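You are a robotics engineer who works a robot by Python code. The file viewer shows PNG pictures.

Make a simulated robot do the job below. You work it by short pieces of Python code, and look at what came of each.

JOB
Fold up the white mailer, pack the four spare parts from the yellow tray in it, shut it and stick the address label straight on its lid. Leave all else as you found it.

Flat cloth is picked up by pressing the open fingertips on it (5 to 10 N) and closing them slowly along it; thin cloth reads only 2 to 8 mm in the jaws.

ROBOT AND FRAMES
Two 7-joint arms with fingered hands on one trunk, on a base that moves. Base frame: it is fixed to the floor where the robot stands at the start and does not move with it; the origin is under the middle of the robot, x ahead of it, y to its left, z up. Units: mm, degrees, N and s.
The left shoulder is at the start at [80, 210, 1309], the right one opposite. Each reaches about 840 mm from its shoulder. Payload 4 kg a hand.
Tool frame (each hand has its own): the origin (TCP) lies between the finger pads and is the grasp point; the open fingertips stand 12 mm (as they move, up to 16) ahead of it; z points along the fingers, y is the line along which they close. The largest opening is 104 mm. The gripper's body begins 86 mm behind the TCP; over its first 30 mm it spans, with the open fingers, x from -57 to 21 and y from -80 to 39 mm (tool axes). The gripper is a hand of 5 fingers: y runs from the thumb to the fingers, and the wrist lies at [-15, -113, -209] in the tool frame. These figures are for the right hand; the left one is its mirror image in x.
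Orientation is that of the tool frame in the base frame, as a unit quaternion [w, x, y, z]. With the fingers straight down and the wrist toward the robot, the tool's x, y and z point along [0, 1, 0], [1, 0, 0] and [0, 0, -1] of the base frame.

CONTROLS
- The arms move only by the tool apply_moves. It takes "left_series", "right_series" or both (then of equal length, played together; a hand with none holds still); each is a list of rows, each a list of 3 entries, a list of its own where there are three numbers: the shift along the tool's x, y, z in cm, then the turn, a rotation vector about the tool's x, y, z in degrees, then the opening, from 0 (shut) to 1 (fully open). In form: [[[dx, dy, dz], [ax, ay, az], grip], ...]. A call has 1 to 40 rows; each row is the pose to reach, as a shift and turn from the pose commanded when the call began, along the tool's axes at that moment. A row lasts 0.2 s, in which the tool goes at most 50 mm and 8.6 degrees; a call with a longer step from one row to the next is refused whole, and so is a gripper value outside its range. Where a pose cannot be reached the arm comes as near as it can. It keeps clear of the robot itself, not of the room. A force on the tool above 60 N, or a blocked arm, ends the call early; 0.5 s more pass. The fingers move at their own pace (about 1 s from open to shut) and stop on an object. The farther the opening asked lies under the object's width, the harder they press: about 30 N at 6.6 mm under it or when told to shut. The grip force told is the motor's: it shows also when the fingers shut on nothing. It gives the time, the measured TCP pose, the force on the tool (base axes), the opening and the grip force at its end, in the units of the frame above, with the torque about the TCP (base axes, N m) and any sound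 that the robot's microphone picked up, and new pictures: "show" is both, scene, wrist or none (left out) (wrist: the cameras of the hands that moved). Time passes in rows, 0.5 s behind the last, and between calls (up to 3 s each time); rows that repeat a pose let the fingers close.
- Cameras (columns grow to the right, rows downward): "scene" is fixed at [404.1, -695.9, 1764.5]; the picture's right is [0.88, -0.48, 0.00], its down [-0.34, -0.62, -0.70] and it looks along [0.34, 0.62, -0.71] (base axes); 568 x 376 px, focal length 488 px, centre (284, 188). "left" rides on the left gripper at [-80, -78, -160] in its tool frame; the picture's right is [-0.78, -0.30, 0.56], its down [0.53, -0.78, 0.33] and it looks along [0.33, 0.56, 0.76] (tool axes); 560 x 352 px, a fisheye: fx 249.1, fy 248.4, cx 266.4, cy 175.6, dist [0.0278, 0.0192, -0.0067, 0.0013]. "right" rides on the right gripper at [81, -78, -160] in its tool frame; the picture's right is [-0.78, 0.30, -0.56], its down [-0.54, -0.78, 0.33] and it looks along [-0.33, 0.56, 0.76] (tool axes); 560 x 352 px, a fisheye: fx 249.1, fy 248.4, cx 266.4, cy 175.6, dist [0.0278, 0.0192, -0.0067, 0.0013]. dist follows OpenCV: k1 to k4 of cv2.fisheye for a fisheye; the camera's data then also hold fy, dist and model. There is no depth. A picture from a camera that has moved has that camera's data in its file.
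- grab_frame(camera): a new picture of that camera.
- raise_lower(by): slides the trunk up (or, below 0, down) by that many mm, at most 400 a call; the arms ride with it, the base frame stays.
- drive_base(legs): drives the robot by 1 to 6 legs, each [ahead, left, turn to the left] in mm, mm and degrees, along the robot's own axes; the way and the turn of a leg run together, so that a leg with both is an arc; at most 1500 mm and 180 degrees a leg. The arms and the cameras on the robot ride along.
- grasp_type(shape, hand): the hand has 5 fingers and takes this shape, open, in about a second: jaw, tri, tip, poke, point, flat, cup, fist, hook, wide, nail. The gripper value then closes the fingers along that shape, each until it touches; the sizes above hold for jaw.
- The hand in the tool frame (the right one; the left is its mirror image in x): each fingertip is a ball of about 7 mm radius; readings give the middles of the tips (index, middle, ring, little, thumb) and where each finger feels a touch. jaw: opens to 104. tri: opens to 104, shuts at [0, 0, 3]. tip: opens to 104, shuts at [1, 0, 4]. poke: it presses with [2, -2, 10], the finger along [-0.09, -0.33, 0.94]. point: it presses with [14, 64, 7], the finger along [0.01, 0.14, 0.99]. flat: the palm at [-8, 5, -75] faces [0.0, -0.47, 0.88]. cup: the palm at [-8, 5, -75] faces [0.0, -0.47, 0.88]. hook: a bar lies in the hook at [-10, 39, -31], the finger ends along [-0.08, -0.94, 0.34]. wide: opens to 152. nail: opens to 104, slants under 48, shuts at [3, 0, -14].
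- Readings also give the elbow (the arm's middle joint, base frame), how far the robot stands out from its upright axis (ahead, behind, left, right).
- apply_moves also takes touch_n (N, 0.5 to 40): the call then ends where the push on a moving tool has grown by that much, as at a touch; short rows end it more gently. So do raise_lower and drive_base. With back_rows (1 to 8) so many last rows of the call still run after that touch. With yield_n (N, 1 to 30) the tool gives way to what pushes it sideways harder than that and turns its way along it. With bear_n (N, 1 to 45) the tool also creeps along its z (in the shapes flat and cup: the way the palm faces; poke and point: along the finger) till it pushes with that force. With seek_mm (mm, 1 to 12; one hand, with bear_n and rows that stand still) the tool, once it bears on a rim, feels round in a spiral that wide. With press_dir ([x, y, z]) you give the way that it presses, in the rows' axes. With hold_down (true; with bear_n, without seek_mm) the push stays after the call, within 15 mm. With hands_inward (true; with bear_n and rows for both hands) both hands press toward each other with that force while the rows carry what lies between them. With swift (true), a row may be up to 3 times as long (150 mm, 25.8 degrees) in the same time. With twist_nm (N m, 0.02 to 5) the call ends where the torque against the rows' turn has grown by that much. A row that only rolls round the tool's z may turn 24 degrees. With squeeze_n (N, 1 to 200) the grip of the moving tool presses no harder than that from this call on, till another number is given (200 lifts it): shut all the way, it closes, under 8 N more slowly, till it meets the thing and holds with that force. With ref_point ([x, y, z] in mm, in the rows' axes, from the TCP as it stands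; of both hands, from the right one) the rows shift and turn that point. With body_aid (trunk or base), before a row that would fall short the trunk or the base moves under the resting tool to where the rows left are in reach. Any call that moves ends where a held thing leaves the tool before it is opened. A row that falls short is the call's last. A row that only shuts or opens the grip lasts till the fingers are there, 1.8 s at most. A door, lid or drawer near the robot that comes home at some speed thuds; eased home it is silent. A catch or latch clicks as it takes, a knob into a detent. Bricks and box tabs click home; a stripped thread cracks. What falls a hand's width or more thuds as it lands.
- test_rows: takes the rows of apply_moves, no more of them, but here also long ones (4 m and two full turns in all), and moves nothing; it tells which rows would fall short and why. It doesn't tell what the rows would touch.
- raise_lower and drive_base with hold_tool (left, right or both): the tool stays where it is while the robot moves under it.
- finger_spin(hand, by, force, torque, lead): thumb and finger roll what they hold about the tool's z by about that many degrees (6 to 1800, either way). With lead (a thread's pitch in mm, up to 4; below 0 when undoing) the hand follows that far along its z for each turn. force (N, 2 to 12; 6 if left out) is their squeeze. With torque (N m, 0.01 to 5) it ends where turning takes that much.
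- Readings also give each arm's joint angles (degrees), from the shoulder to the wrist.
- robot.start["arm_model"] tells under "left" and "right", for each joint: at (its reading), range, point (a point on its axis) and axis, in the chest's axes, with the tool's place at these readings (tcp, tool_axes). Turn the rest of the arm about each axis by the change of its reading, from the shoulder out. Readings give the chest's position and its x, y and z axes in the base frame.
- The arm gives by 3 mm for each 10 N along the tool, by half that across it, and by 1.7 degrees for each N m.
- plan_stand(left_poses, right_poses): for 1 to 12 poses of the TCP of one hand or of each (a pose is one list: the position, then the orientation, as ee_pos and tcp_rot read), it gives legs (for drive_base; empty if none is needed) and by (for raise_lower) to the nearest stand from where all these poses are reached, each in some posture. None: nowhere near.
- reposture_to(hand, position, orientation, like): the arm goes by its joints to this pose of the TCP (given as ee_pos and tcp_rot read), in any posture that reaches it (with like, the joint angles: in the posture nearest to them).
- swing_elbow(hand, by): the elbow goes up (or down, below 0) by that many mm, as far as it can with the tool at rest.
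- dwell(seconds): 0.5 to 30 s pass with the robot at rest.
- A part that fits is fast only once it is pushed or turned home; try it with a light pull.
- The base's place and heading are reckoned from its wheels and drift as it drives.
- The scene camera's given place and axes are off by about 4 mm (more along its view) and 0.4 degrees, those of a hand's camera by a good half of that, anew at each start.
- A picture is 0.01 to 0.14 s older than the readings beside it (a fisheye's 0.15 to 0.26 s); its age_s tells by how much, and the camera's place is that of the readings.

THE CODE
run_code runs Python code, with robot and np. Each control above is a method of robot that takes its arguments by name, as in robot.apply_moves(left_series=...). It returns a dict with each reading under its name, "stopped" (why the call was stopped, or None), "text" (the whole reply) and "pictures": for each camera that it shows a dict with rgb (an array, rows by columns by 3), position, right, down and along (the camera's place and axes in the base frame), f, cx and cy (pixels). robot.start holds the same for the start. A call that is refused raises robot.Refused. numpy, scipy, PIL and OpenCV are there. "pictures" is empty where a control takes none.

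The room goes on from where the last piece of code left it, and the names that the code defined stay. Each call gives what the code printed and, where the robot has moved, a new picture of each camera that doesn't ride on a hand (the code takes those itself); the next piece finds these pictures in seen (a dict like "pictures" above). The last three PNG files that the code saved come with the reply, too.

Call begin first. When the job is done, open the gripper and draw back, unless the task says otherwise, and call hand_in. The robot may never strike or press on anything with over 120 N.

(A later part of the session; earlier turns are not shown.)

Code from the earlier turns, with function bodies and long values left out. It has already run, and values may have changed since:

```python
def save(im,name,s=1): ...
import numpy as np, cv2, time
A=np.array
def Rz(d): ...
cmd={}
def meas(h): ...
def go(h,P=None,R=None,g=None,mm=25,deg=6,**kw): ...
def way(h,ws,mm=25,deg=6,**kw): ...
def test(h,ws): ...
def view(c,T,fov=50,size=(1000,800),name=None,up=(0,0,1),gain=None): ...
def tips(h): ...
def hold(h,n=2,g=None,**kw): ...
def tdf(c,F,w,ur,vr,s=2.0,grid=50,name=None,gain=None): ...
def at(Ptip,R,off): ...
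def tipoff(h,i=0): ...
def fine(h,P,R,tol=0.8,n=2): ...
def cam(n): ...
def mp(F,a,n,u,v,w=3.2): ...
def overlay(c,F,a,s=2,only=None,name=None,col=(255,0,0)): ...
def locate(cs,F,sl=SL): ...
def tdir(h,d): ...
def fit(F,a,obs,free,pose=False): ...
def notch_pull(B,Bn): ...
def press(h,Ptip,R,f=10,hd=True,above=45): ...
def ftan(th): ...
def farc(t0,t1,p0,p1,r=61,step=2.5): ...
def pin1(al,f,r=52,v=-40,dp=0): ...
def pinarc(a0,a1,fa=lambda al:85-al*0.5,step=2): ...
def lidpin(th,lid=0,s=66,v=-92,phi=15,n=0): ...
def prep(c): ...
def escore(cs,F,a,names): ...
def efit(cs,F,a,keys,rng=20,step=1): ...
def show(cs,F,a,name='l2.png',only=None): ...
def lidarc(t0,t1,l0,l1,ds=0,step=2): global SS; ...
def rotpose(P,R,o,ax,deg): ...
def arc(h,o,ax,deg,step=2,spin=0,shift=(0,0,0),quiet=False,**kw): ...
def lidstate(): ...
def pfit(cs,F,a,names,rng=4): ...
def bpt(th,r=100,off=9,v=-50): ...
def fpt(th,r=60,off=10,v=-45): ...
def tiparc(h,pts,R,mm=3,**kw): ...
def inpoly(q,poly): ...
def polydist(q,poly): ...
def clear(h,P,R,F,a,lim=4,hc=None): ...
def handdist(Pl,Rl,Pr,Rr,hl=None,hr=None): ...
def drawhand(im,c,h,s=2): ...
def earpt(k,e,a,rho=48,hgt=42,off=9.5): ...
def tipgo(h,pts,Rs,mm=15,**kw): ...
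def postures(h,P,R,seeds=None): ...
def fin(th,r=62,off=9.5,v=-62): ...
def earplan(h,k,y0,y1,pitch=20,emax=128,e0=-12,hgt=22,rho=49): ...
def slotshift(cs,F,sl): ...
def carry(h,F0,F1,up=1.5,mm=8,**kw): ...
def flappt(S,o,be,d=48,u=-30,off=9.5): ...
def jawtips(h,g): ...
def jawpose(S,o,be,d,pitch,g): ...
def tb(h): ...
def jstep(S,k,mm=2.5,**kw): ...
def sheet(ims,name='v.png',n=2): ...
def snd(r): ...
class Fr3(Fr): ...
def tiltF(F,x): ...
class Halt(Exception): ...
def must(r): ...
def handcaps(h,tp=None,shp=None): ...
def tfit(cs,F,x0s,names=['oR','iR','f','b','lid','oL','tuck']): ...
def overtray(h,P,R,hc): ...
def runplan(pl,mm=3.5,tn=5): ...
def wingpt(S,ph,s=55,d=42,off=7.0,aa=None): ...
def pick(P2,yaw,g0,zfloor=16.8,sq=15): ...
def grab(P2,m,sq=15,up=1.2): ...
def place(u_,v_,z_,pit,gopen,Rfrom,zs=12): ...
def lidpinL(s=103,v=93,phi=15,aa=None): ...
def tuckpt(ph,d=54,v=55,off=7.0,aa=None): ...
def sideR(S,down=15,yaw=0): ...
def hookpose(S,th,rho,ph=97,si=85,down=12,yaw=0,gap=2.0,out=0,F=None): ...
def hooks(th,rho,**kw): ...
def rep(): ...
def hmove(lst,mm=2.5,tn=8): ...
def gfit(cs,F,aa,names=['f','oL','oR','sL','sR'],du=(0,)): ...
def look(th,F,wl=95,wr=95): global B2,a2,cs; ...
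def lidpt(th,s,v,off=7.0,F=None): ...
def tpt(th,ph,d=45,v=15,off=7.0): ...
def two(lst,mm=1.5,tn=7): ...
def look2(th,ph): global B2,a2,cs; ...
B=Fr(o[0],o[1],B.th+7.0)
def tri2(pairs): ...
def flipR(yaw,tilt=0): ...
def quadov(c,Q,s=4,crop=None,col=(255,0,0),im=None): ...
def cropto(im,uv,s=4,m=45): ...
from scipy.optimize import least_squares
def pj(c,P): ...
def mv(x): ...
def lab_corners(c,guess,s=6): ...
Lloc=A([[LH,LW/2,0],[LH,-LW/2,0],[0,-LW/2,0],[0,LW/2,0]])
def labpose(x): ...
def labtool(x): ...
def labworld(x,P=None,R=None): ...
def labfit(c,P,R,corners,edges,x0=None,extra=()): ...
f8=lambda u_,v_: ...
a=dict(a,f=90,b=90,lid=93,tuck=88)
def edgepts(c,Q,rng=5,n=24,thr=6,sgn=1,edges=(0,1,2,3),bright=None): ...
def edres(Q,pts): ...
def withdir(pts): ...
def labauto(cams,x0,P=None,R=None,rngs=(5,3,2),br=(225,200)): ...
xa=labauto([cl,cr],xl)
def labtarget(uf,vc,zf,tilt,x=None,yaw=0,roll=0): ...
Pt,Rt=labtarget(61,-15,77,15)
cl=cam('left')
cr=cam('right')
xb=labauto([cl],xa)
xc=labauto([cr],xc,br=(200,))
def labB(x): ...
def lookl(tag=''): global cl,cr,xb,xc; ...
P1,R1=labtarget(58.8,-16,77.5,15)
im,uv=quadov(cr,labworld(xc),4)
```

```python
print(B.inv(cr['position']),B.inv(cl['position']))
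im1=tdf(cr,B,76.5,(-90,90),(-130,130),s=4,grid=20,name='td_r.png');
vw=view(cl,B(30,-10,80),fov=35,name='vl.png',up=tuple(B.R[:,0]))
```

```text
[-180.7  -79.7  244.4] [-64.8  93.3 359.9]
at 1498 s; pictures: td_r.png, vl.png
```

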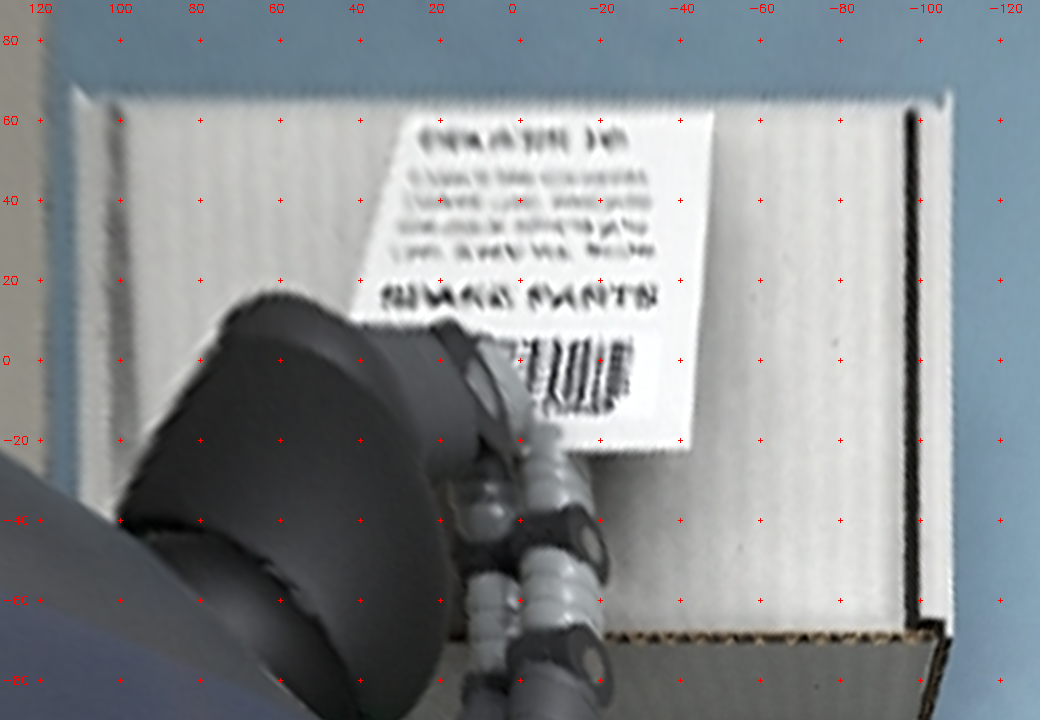

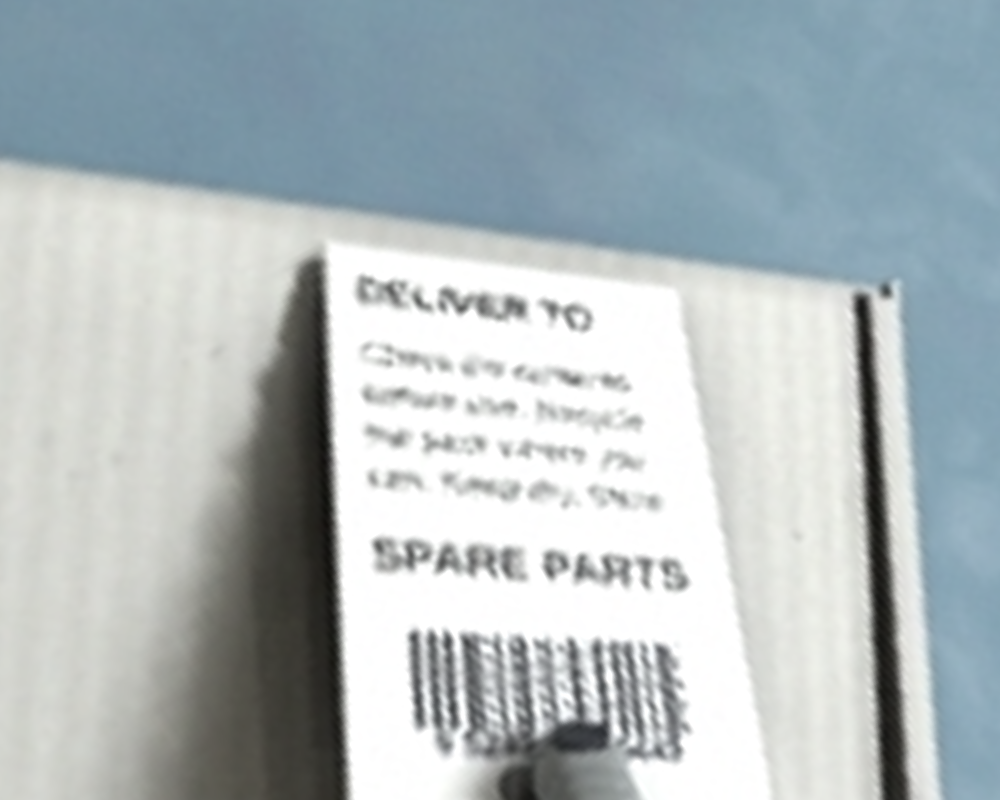

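```python
P1,R1=labtarget(60.0,-17,73.3,16.3)
r=go('right',P1,R1,mm=1.5,deg=1); hold('right',3); lookl('a')
print(B.inv(meas('right')[0]))
tdf(cr,B,75,(-90,90),(-130,130),s=4,grid=20,name='td_r.png');
tdf(cl,B,75,(-90,90),(-130,130),s=4,grid=20,name='td.png');
```

```text
t=1498.3  | R P[549.4, 520.8, 956.3] F[-0.8, 0.4, -0.1] op0.0 gf9.0 touch[[553.2, 511.7, 955.8], [551.4, 529.2, 955.7], None, None, [552.7, 521.2, 956.6]]
t=1499.0  | R P[549.1, 520.8, 956.2] F[0.3, -1.0, -0.5] op0.0 gf8.8 touch[[553.4, 511.7, 956.1], [550.5, 528.7, 955.5], None, None, [552.2, 521.7, 955.6]]
    left_mean force: [-0.09, -0.11, 0.23]
    right_mean force: [-0.08, -0.28, 0.11]
n 83 rms 0.3 x [ 1.6  2.8 -0.8  3.5 -6.7  4. ]
n 56 rms 0.24 x [-1.2  1.9 -6.7 -0.1 -7.4  3.2]
a L [[61.2, 24.3, 74.4], [61.5, -53.6, 73.0], [-49.4, -54.6, 103.3], [-49.7, 23.3, 104.8]]
a R [[56.1, 26.3, 75.8], [57.0, -51.6, 79.4], [-54.2, -51.5, 108.7], [-55.1, 26.5, 105.1]]
[-47.8 -14.  106.2]
at 1499 s; pictures: scene, td_r.png, td.png
```

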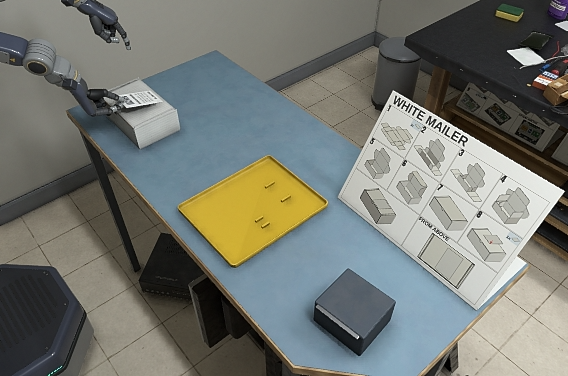

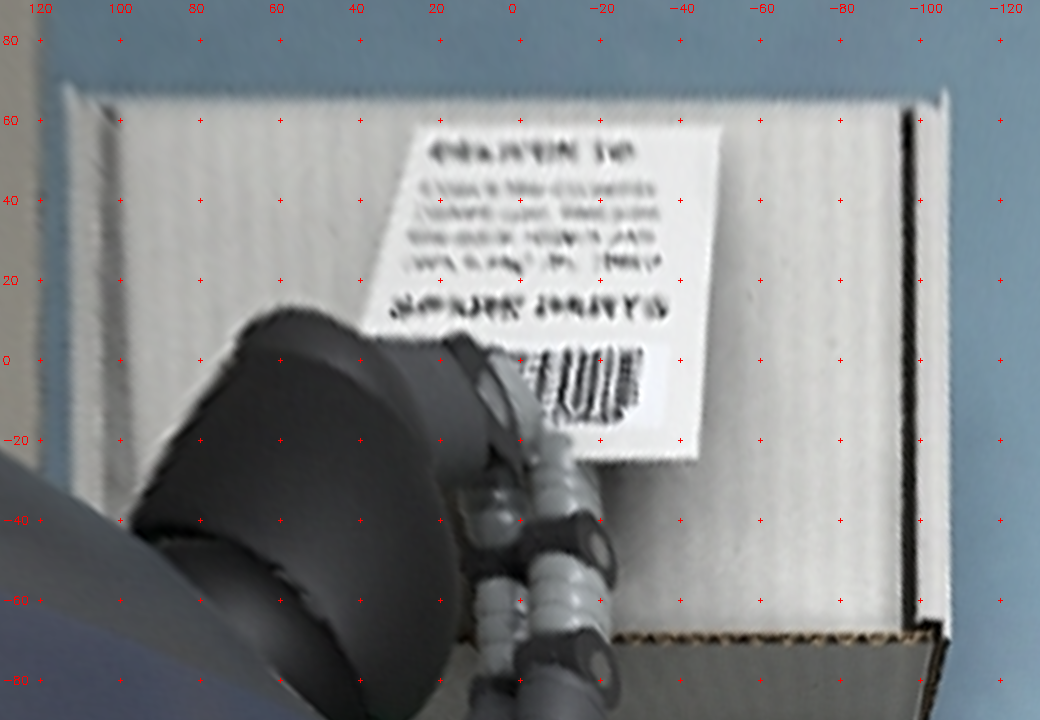

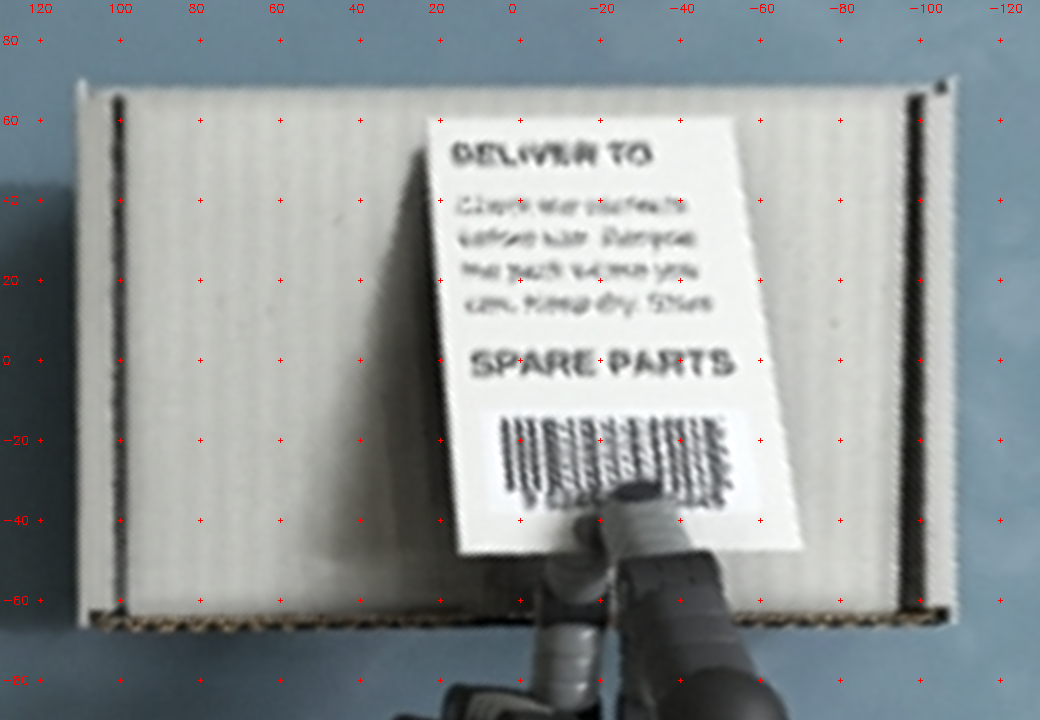

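```python
r=hold('right',4,g=0.07); print(r['text'][:600])
cl=cam('left'); cr=cam('right')
tdf(cr,B,75,(-90,90),(-130,130),s=4,grid=20,name='td_r.png');
tdf(cl,B,75,(-90,90),(-130,130),s=4,grid=20,name='td.png');
print(A([B.inv(t) for t in tips('right')]))
```

```text
t=1500.9  | R P[549.0, 520.8, 956.2] F[0.6, -0.7, 0.5] op6.3 gf0.0
    left_mean force: [-0.11, 0.02, 0.02]
    right_mean force: [0.04, -0.05, -0.19]
t: 1500.9
left_ee_pos: [573.0, 694.9, 1036.4]
left_tcp_rot: [-0.067, 0.755, 0.65, -0.057]
left_contact_force: [-0.3, -0.5, -0.2]
left_mean force: [-0.11, 0.02, 0.02]
left_ft_torque: [0.02, 0.01, 0.02]
left_opening: 0.0
left_gripper_force: 0.1
left_shape: point
left_fingertips: [[-13.0, 61.3, 0.3], [8.1, -7.6, -58.0], [25.2, -9.3, -63.3], [36.6, -9.2, -66.4], [-17.7, 30.2, -27.2]]
left_joint angles: [6.2, 75.7, -56.2, 52.8, 49.6, -80.3, 15.3]
left_elbow: [241.2, 851.1, 1168.7]
right_ee_pos: [549.0, 520.8, 956.2]
right_tcp_rot: [-0.409, 0.643, -0.523, 0.382]
right_contact_force: [0.6, -0.7, 0.5]
[[ -48.1  -23.6   96.4]
 [ -47.8   -6.1   94.9]
 [ -95.8   14.   131.5]
 [-100.8   26.4  134.3]
 [ -41.7  -13.6  114.7]]
at 1501 s; pictures: scene, td_r.png, td.png
```

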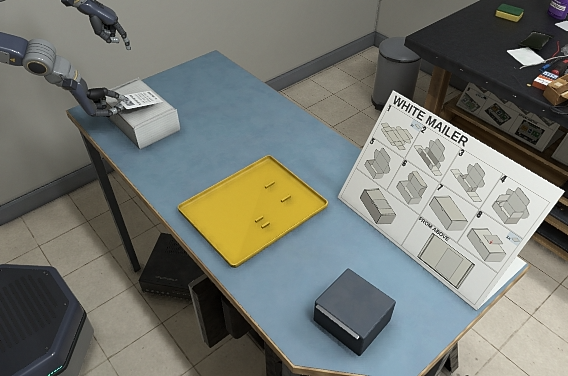

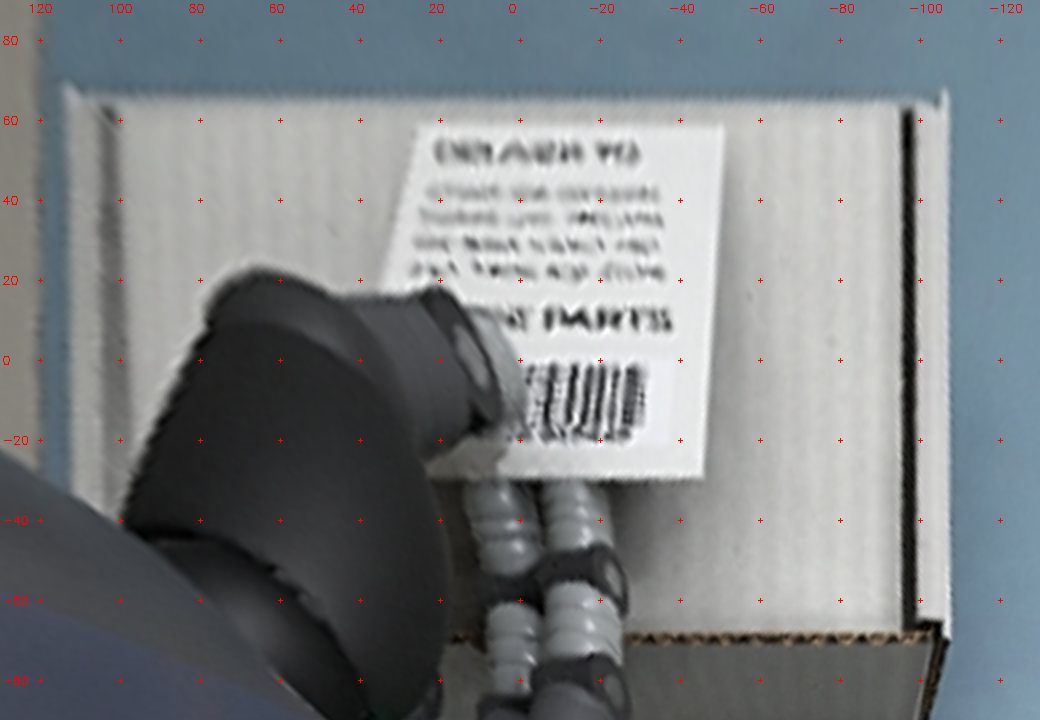

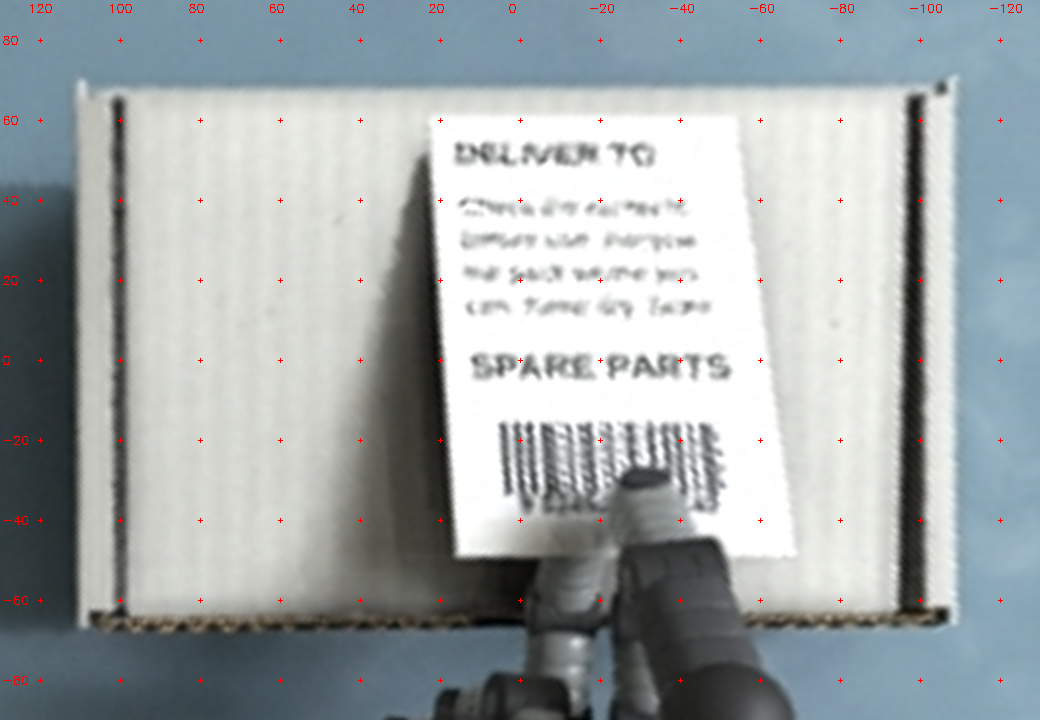

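```python
P0,R0=cmd['right']; P0=P0.copy()
r=go('right',P0-B.R[:,0]*3,R0,mm=1.5); hold('right',2)
cl=cam('left'); cr=cam('right')
tdf(cr,B,75,(-90,90),(-130,130),s=4,grid=20,name='td_r.png');
tdf(cl,B,75,(-90,90),(-130,130),s=4,grid=20,name='td.png');
print(A([B.inv(t) for t in tips('right')]))
```

```text
t=1501.6  | R P[545.6, 520.9, 956.4] F[-0.1, 0.0, -0.3] op6.3 gf0.1
t=1502.1  | R P[545.8, 521.1, 956.3] F[-0.5, -0.5, 0.6] op6.3 gf0.1
    left_mean force: [0.17, 0.03, -0.17]
    right_mean force: [0.31, -0.19, 0.1]
[[ -51.9  -22.9   95.4]
 [ -50.9   -5.1   95. ]
 [ -97.6   16.1  131.4]
 [-103.9   27.4  134.4]
 [ -44.8  -12.6  114.8]]
at 1502 s; pictures: scene, td_r.png, td.png
```

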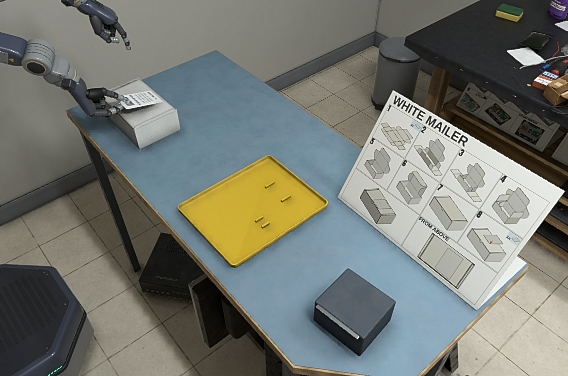

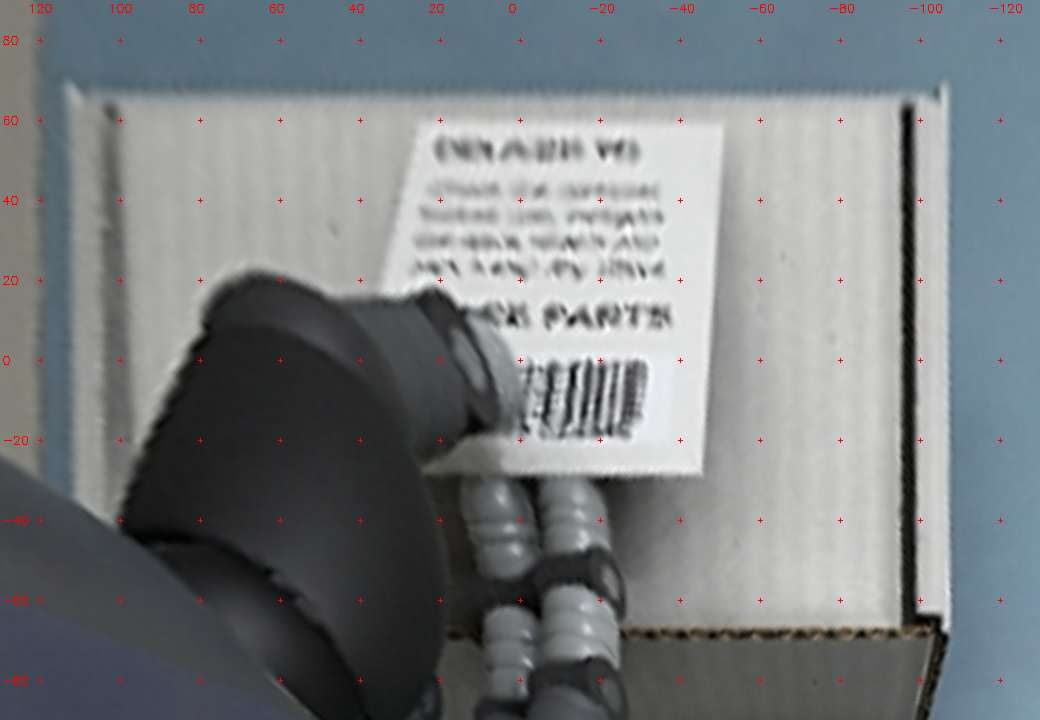

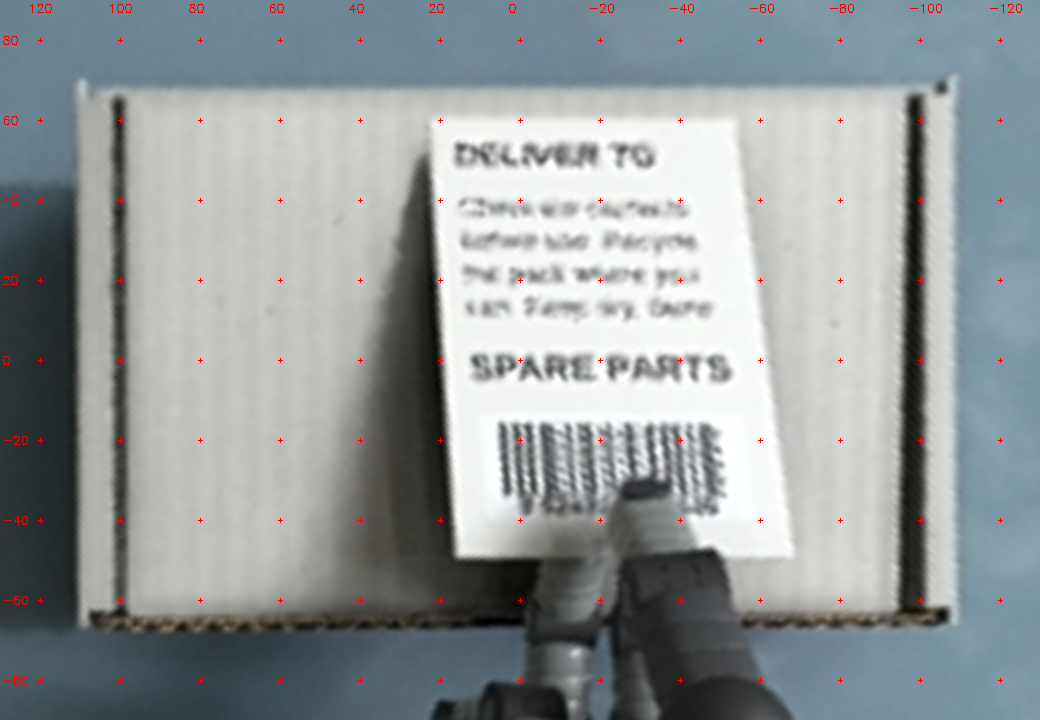

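```python
ims=[]
for d in (6,9):
    r=go('right',P0-B.R[:,0]*d,R0,mm=1.0); hold('right',2)
    cl=cam('left'); ims.append(tdf(cl,B,75,(-90,90),(-80,50),s=4,grid=20))
save(np.hstack(ims),'td.png')
cr=cam('right'); tdf(cr,B,75,(-90,90),(-130,130),s=4,grid=20,name='td_r.png');
```

```text
t=1503.0  | R P[542.1, 521.0, 957.6] F[-0.2, 0.0, -1.1] op6.3 gf0.2
t=1503.5  | R P[542.3, 520.7, 957.7] F[-0.7, 0.3, -0.3] op6.3 gf0.1
    left_mean force: [-0.17, -0.28, -0.22]
    right_mean force: [0.15, 0.55, -0.01]
t=1504.5  | R P[538.9, 518.0, 956.1] F[0.2, -0.2, 0.0] op6.3 gf0.1
t=1504.9  | R P[538.8, 517.9, 956.0] F[0.2, -0.1, 0.2] op6.3 gf0.1
    left_mean force: [-0.08, -0.06, -0.57]
    right_mean force: [0.05, -0.06, 0.07]
at 1505 s; pictures: scene, td.png, td_r.png
```

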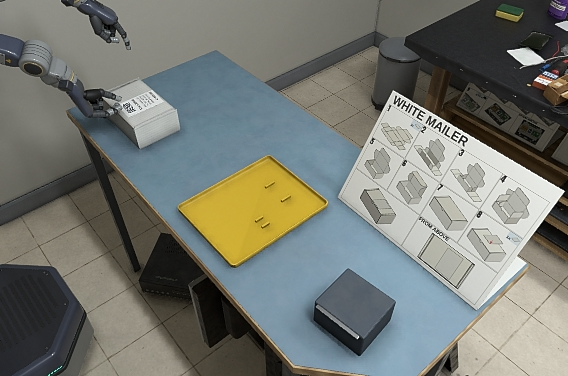

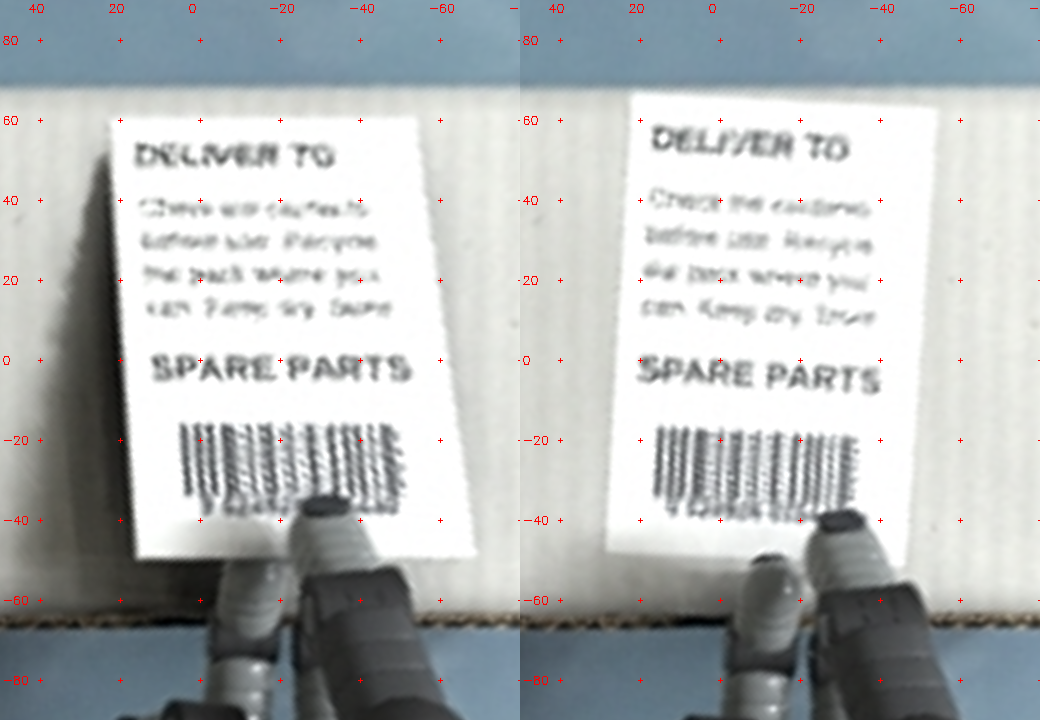

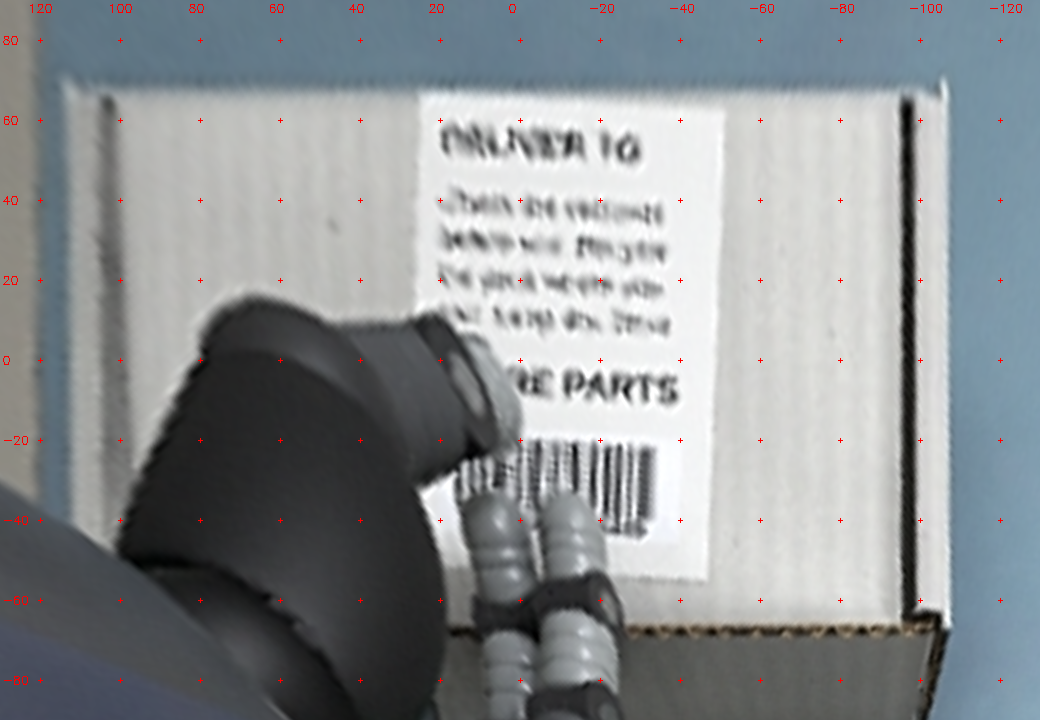

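```python
r=way('right',[(P0-B.R[:,0]*40+A([0,0,15]),R0),(P0-B.R[:,0]*90+A([0,0,50]),R0)],mm=12)
cl=cam('left'); cr=cam('right')
def lidz(u): return 74.5-(68-u)*np.tan(np.radians(2.6))
def flatQ(p):
    u,v,th,dz=p[:4]; q=(Lloc-A([57.5,0,0]))@Rz(th).T+A([u,v,0]); return A([B(x,y,lidz(x)+dz) for x,y,_ in q])
def flatfit(cams,p0,rngs=(4,2.5,2),br=(235,205),freez=True):
    p=A(p0,float)
    for rg in rngs:
        Q=flatQ(p); pts=[]
        for cc,b_ in zip(cams,br): pts+=withdir(edgepts(cc,Q,rg,bright=b_,thr=4))
        s_=least_squares(lambda p: np.r_[edres(flatQ(p),pts),(p[3]-0.5)*(0.1 if freez else 10)],p,loss='soft_l1',f_scale=.4); p=s_.x
    print('n',len(pts),'rms',np.sqrt(np.mean(s_.fun**2)).round(2),'u,v,th,dz',p.round(2).tolist(),[B.inv(q)[:2].round(1).tolist() for q in flatQ(p)]); return p
pl=flatfit([cl],[7,-13,-3,0.5]); pr=flatfit([cr],[6,-12,-3,0.5],br=(205,))
tdf(cr,B,73,(-90,90),(-130,130),s=4,grid=20,name='td_r.png');
tdf(cl,B,73,(-90,90),(-130,130),s=4,grid=20,name='td.png');
```

```text
t=1507.5  | R P[461.1, 503.7, 1006.9] F[-0.3, 0.6, -0.4] op6.3 gf0.1
n 96 rms 0.42 u,v,th,dz [8.33, -14.76, -3.04, -0.62] [[67.8, 21.1], [63.7, -56.8], [-51.2, -50.7], [-47.0, 27.2]]
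n 91 rms 0.29 u,v,th,dz [10.23, -10.68, -3.13, -2.29] [[69.8, 25.1], [65.5, -52.8], [-49.3, -46.5], [-45.1, 31.4]]
at 1508 s; pictures: scene, td_r.png, td.png
```

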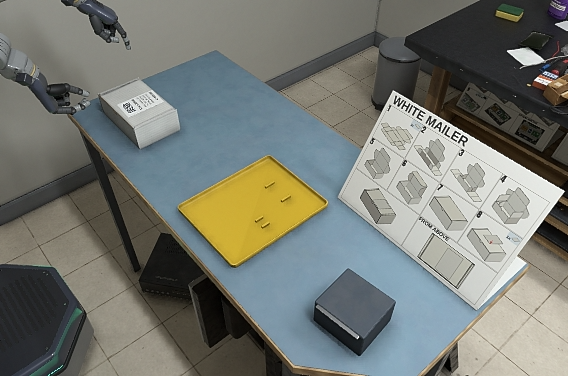

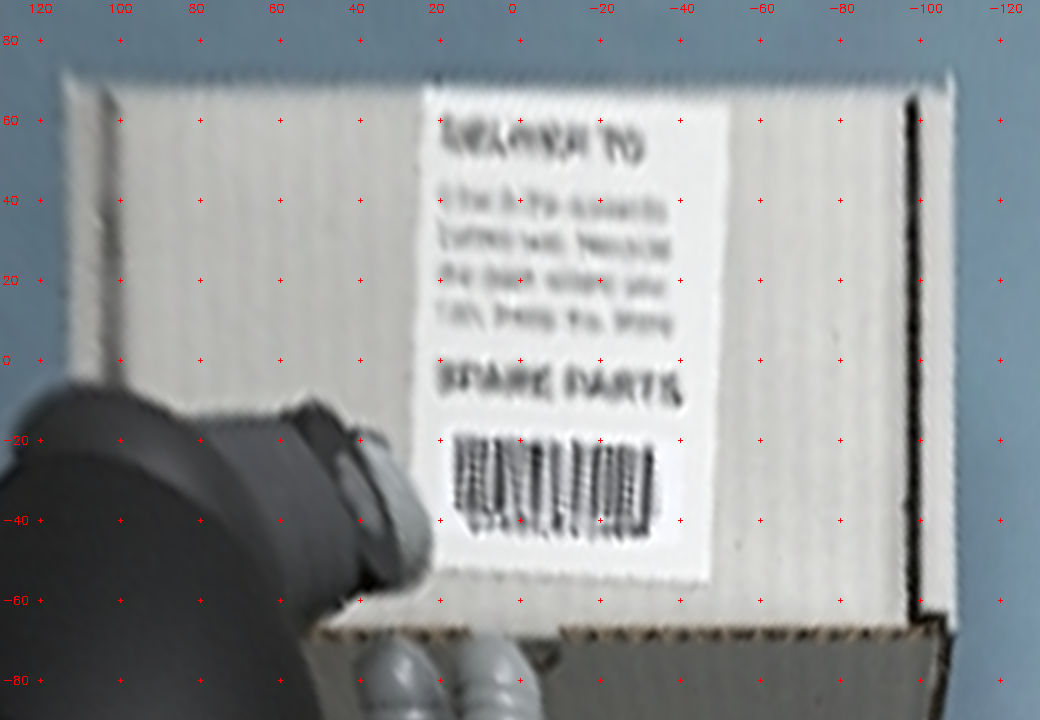

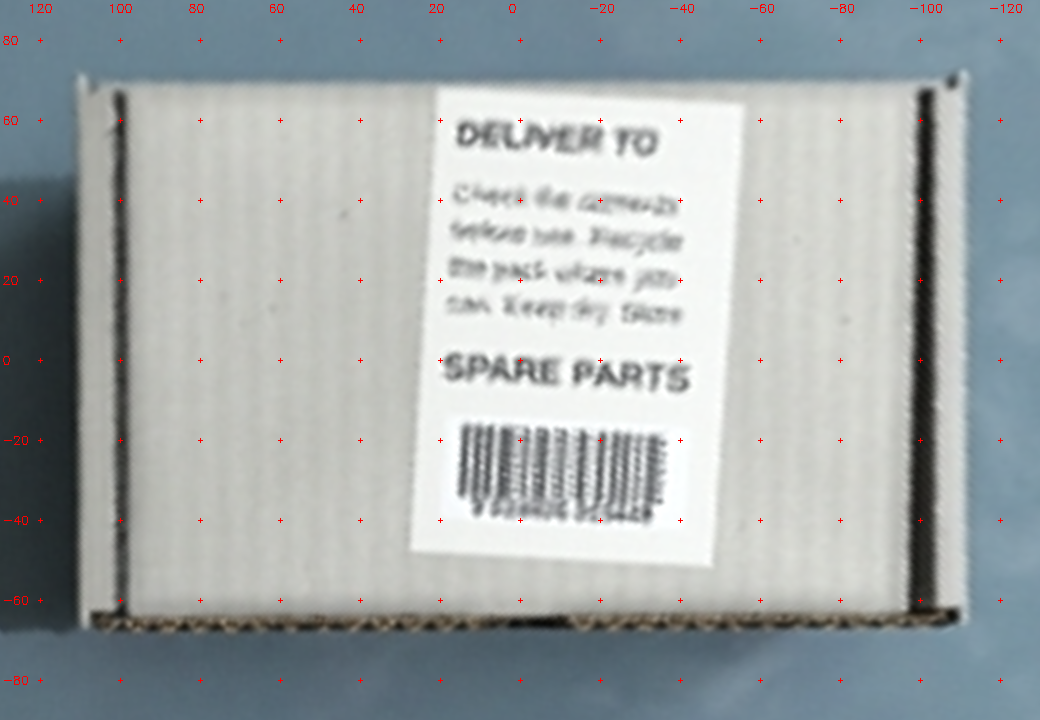

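```python
Rr=flipR(B.th+35,20); Pr=B(-110,-150,175)
print(test('right',[(Pr,Rr)])['text'][:200])
offL=tipoff('left')
for yaw,pit in [(-20,0),(-30,0),(-45,0),(-20,-10),(-60,0)]:
    Rl=B.T(yaw,pit); ws=[(at(B(-40,45,140),Rl,offL),Rl),(at(B(-40,45,77),Rl,offL),Rl),(at(B(72,0,82),Rl,offL),Rl),(at(B(45,-45,82),Rl,offL),Rl),(at(B(-45,-45,77),Rl,offL),Rl)]
    print(yaw,pit,test('left',ws)['text'][:120].split('\n')[0],[handdist(*w_,Pr,Rr) for w_ in ws[1:]],clear('left',*ws[1],B,a,lim=15))
```

```text
every row is in reach
right fingertips at the last pose, as now bent (base frame): [[522.0, 371.0, 1014.0], [510.0, 383.0, 1015.0], [463.0, 359.0, 1051.0], [451.0, 362.0, 1054.0], [520.0, 382.0, 1035.0]]
every row is in reach
right fingertips at the last pose, as now bent (base frame): [[522.0, 371.0, 1014.0], [510.0, 383.0, 1015.0], [463.0, 359.0, 1051.0], [451.0, 362.0, 1054.0], [520.0, 382.0, 1035.
left hand would fall short: row 5 (row 5: the arm would meet the other arm; short by 17.0 mm and 0.0 degrees; the last pose is in reach with the trunk moved by -50.0 mm; with body_aid the robot looks for a place from which the rows are in reach)
left fingertips at the last pose, as now bent (base frame): [[557.0, 492.0, 926.0], [492.0, 524.0, 984.0], [491.0, 540.0, 989.0], [494.0, 552.0, 993.0], [525.0, 493.0, 953.0]]
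-20 0 left hand would fall short: row 5 (row 5: the arm would meet the other arm; short by 17.0 mm and 0.0 degrees; the last p [(153, 'cam', 'f31'), (117, 'cam', 't1'), (71, 'cam', 't1'), (74, 'cam', 'f31')] {'lid:f02': -3}
every row is in reach
left fingertips at the last pose, as now bent (base frame): [[557.0, 492.0, 926.0], [498.0, 535.0, 984.0], [501.0, 551.0, 989.0], [505.0, 562.0, 993.0], [525.0, 498.0, 953.0]]
-30 0 every row is in reach [(180, 'cam', 'f31'), (142, 'cam', 't2'), (97, 'cam', 't1'), (97, 'cam', 'f31')] {'lid:f02': -3}
every row is in reach
left fingertips at the last pose, as now bent (base frame): [[557.0, 492.0, 926.0], [511.0, 548.0, 984.0], [518.0, 563.0, 989.0], [525.0, 573.0, 993.0], [528.0, 506.0, 953.0]]
-45 0 every row is in reach [(195, 'f00', 'f12'), (181, 'cam', 't2'), (136, 'cam', 't1'), (114, 'f00', 'f12')] {'lid:f02': -3}
every row is in reach
left fingertips at the last pose, as now bent (base frame): [[557.0, 492.0, 926.0], [503.0, 522.0, 995.0], [503.0, 538.0, 1000.0], [507.0, 550.0, 1004.0], [530.0, 492.0, 958.0]]
-20 -10 every row is in reach [(149, 'cam', 'f31'), (124, 'cam', 't1'), (79, 'cam', 't1'), (67, 'cam', 'wrist')] {'lid:f01': 15, 'lid:f02': -3}
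every row is in reach
left fingertips at the last pose, as now bent (base frame): [[556.0, 492.0, 926.0], [527.0, 558.0, 984.0], [537.0, 571.0, 989.0], [547.0, 578.0, 993.0], [532.0, 513.0, 953.0]]
-60 0 every row is in reach [(197, 'f00', 'f12'), (219, 'cam', 't2'), (172, 't1', 'f12'), (116, 'f00', 'f12')] {'lid:f01': 15, 'lid:f02': -3}
at 1508 s; pictures: scene
```

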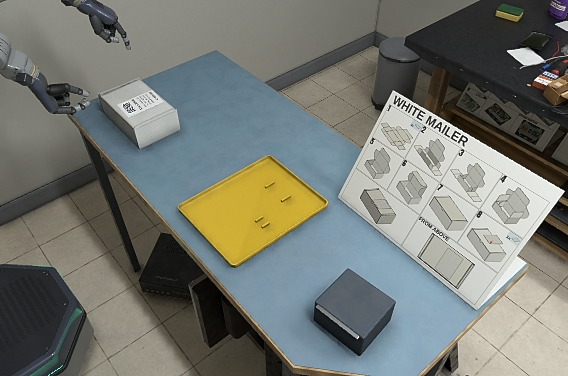

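```python
Rr=flipR(B.th+45,15); Pr=B(-135,-120,165)
t_=test('right',[(Pr,Rr)])['text']; print(t_[:60])
if 'every row' in t_[:30]: go('right',Pr,Rr,mm=20,deg=5)
Rl=B.T(-45,0)
r=way('left',[(at(B(-42,44,150),Rl,offL),Rl),(at(B(-42,44,95),Rl,offL),Rl)],mm=15,deg=5)
print(B.inv(tips('left')[0]))
cl=cam('left'); cr=cam('right'); save(cl['rgb'],'left.png',2); save(cr['rgb'],'right.png',2)
tdf(cl,B,73,(-90,90),(-130,130),s=4,grid=20,name='td.png');
pl=flatfit([cl],pl)
```

```text
every row is in reach
right fingertips at the last pose, as now bent (base frame): [[493.0, 397.0, 1004.0], [479.0, 407.0, 1005.0], [436.0, 372.0, 1037.0], [423.0, 373.0, 1040.0], [488.0, 406.0, 1025.0]]
every row is in reach
right fingertips at the last pose, as 
t=1510.7  | R P[486.0, 402.8, 1014.4] F[0.5, -0.3, -0.7] op6.3 gf0.1
t=1514.1  | L P[497.5, 625.8, 944.4] F[-0.1, 0.7, 0.2] op0.0 gf0.1
[-42.9  46.8  94.2]
n 76 rms 0.26 u,v,th,dz [10.16, -11.45, -2.13, 1.95] [[69.1, 25.4], [66.2, -52.6], [-48.7, -48.3], [-45.8, 29.7]]
at 1514 s; pictures: scene, left.png, right.png, td.png
```

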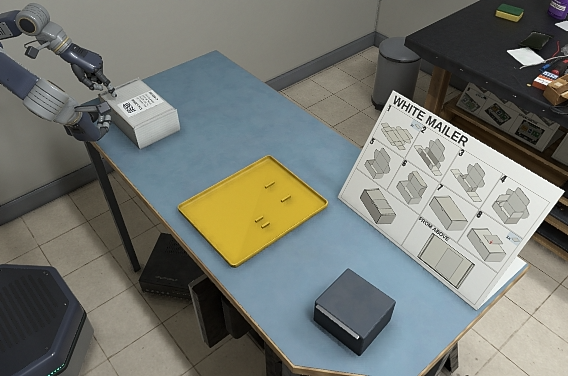

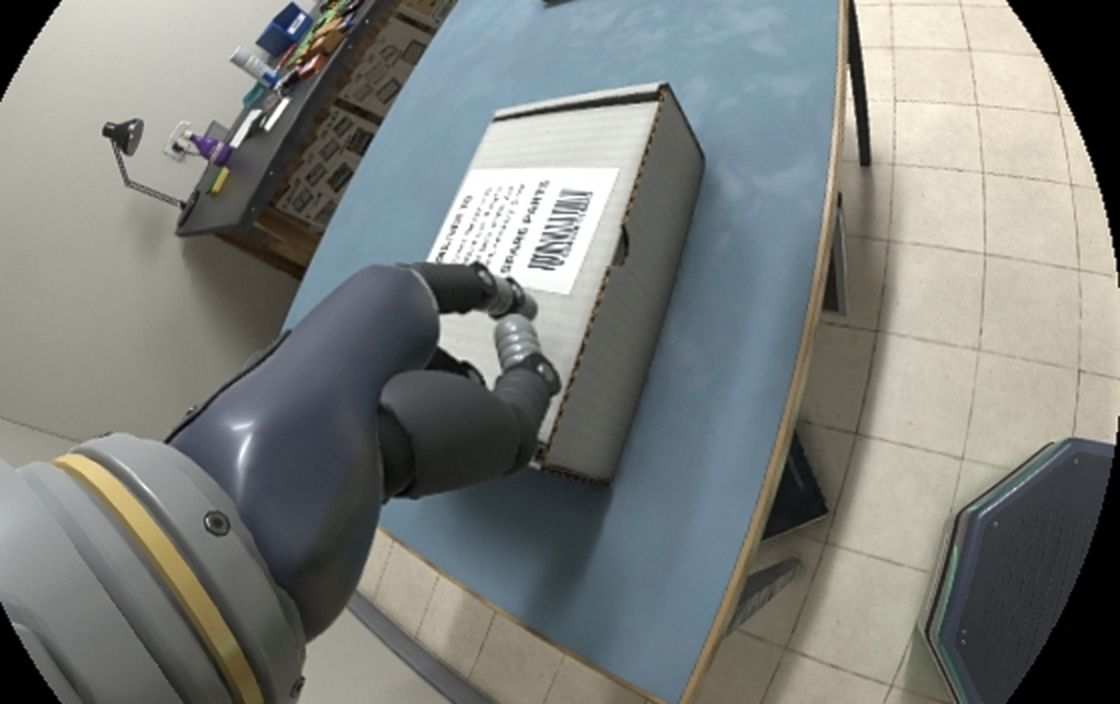

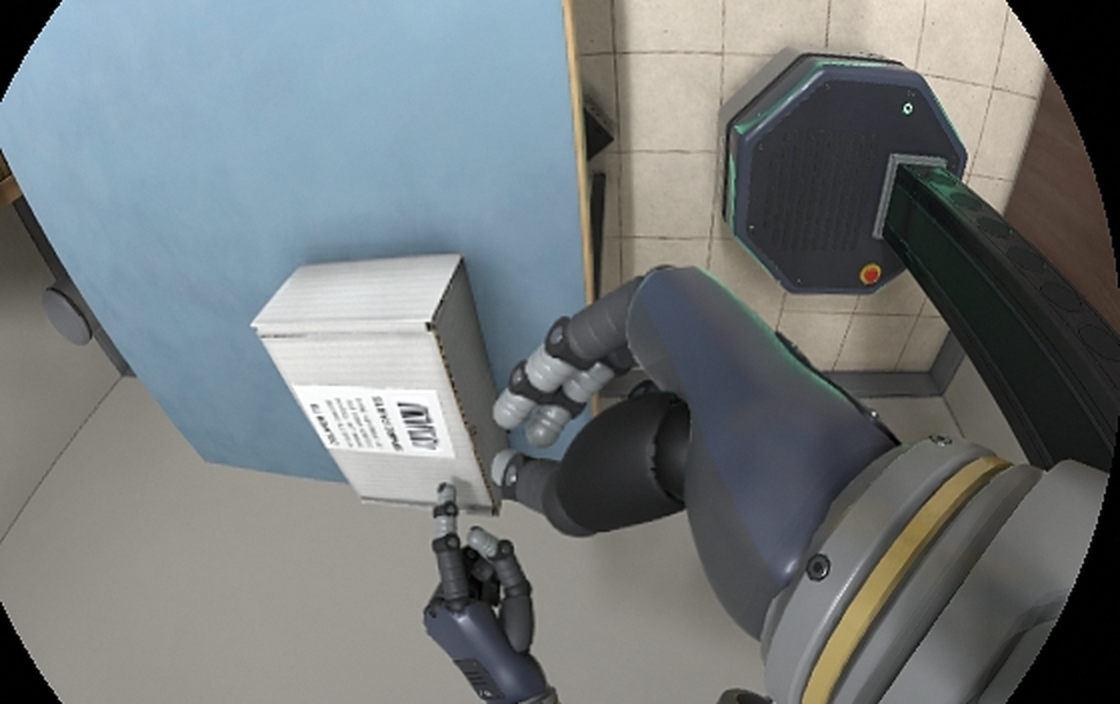

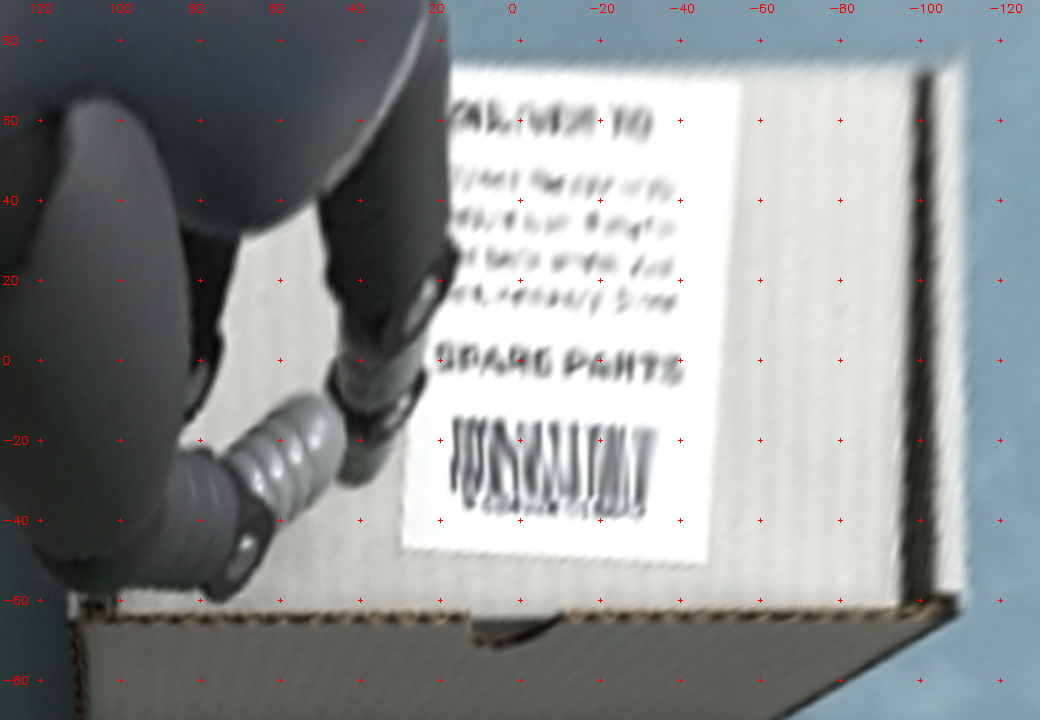

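```python
pr0=flatfit([cr],[9,-13,-3,0.5],br=(215,)); cr0=cr
r=tiparc('left',[B(-30,38,86)],Rl,mm=3)
r=tiparc('left',[B(-30,38,74)],Rl,mm=1,touch_n=1.2); print(r['stopped'])
r=hold('left',3); print(B.inv(tips('left')[0]))
cl=cam('left'); cr=cam('right')
tdf(cl,B,72,(-90,90),(-130,130),s=4,grid=20,name='td.png');
vw=view(cr,B(0,0,75),fov=35,name='vr.png')
```

```text
n 96 rms 0.32 u,v,th,dz [9.46, -7.85, -2.92, -0.51] [[68.9, 28.2], [64.9, -49.7], [-49.9, -43.9], [-46.0, 34.0]]
left tip [-32.2  40.6  85. ] F [ 0.  -0.  -0.1] touch None
t=1518.3 STOP:stopped in row 9 (left hand): the force on the tool changed by as much as was asked; the commanded pose now li | L P[509.8, 621.2, 928.4] F[0.6, 0.3, 0.4] op0.0 gf0.1 touch[[554.9, 574.6, 922.4], None, None, None, None]
left tip [-31.4  37.6  78.7] F [0.6 0.2 0.4] touch [[-31.2, 37.5, 72.4], None, None, None, None]
stopped in row 9 (left hand): the force on the tool changed by as much as was asked; the commanded pose now lies on the row's line, as far along as the tool got
t=1519.0  | L P[510.7, 621.7, 929.0] F[-0.3, -0.3, 0.8] op0.0 gf0.0 touch[[555.1, 575.4, 923.0], None, None, None, None]
    left_mean force: [0.15, -0.09, 0.43]
    right_mean force: [-0.11, -0.05, 0.24]
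[-30.5  37.9  79.3]
at 1519 s; pictures: scene, td.png, vr.png
```

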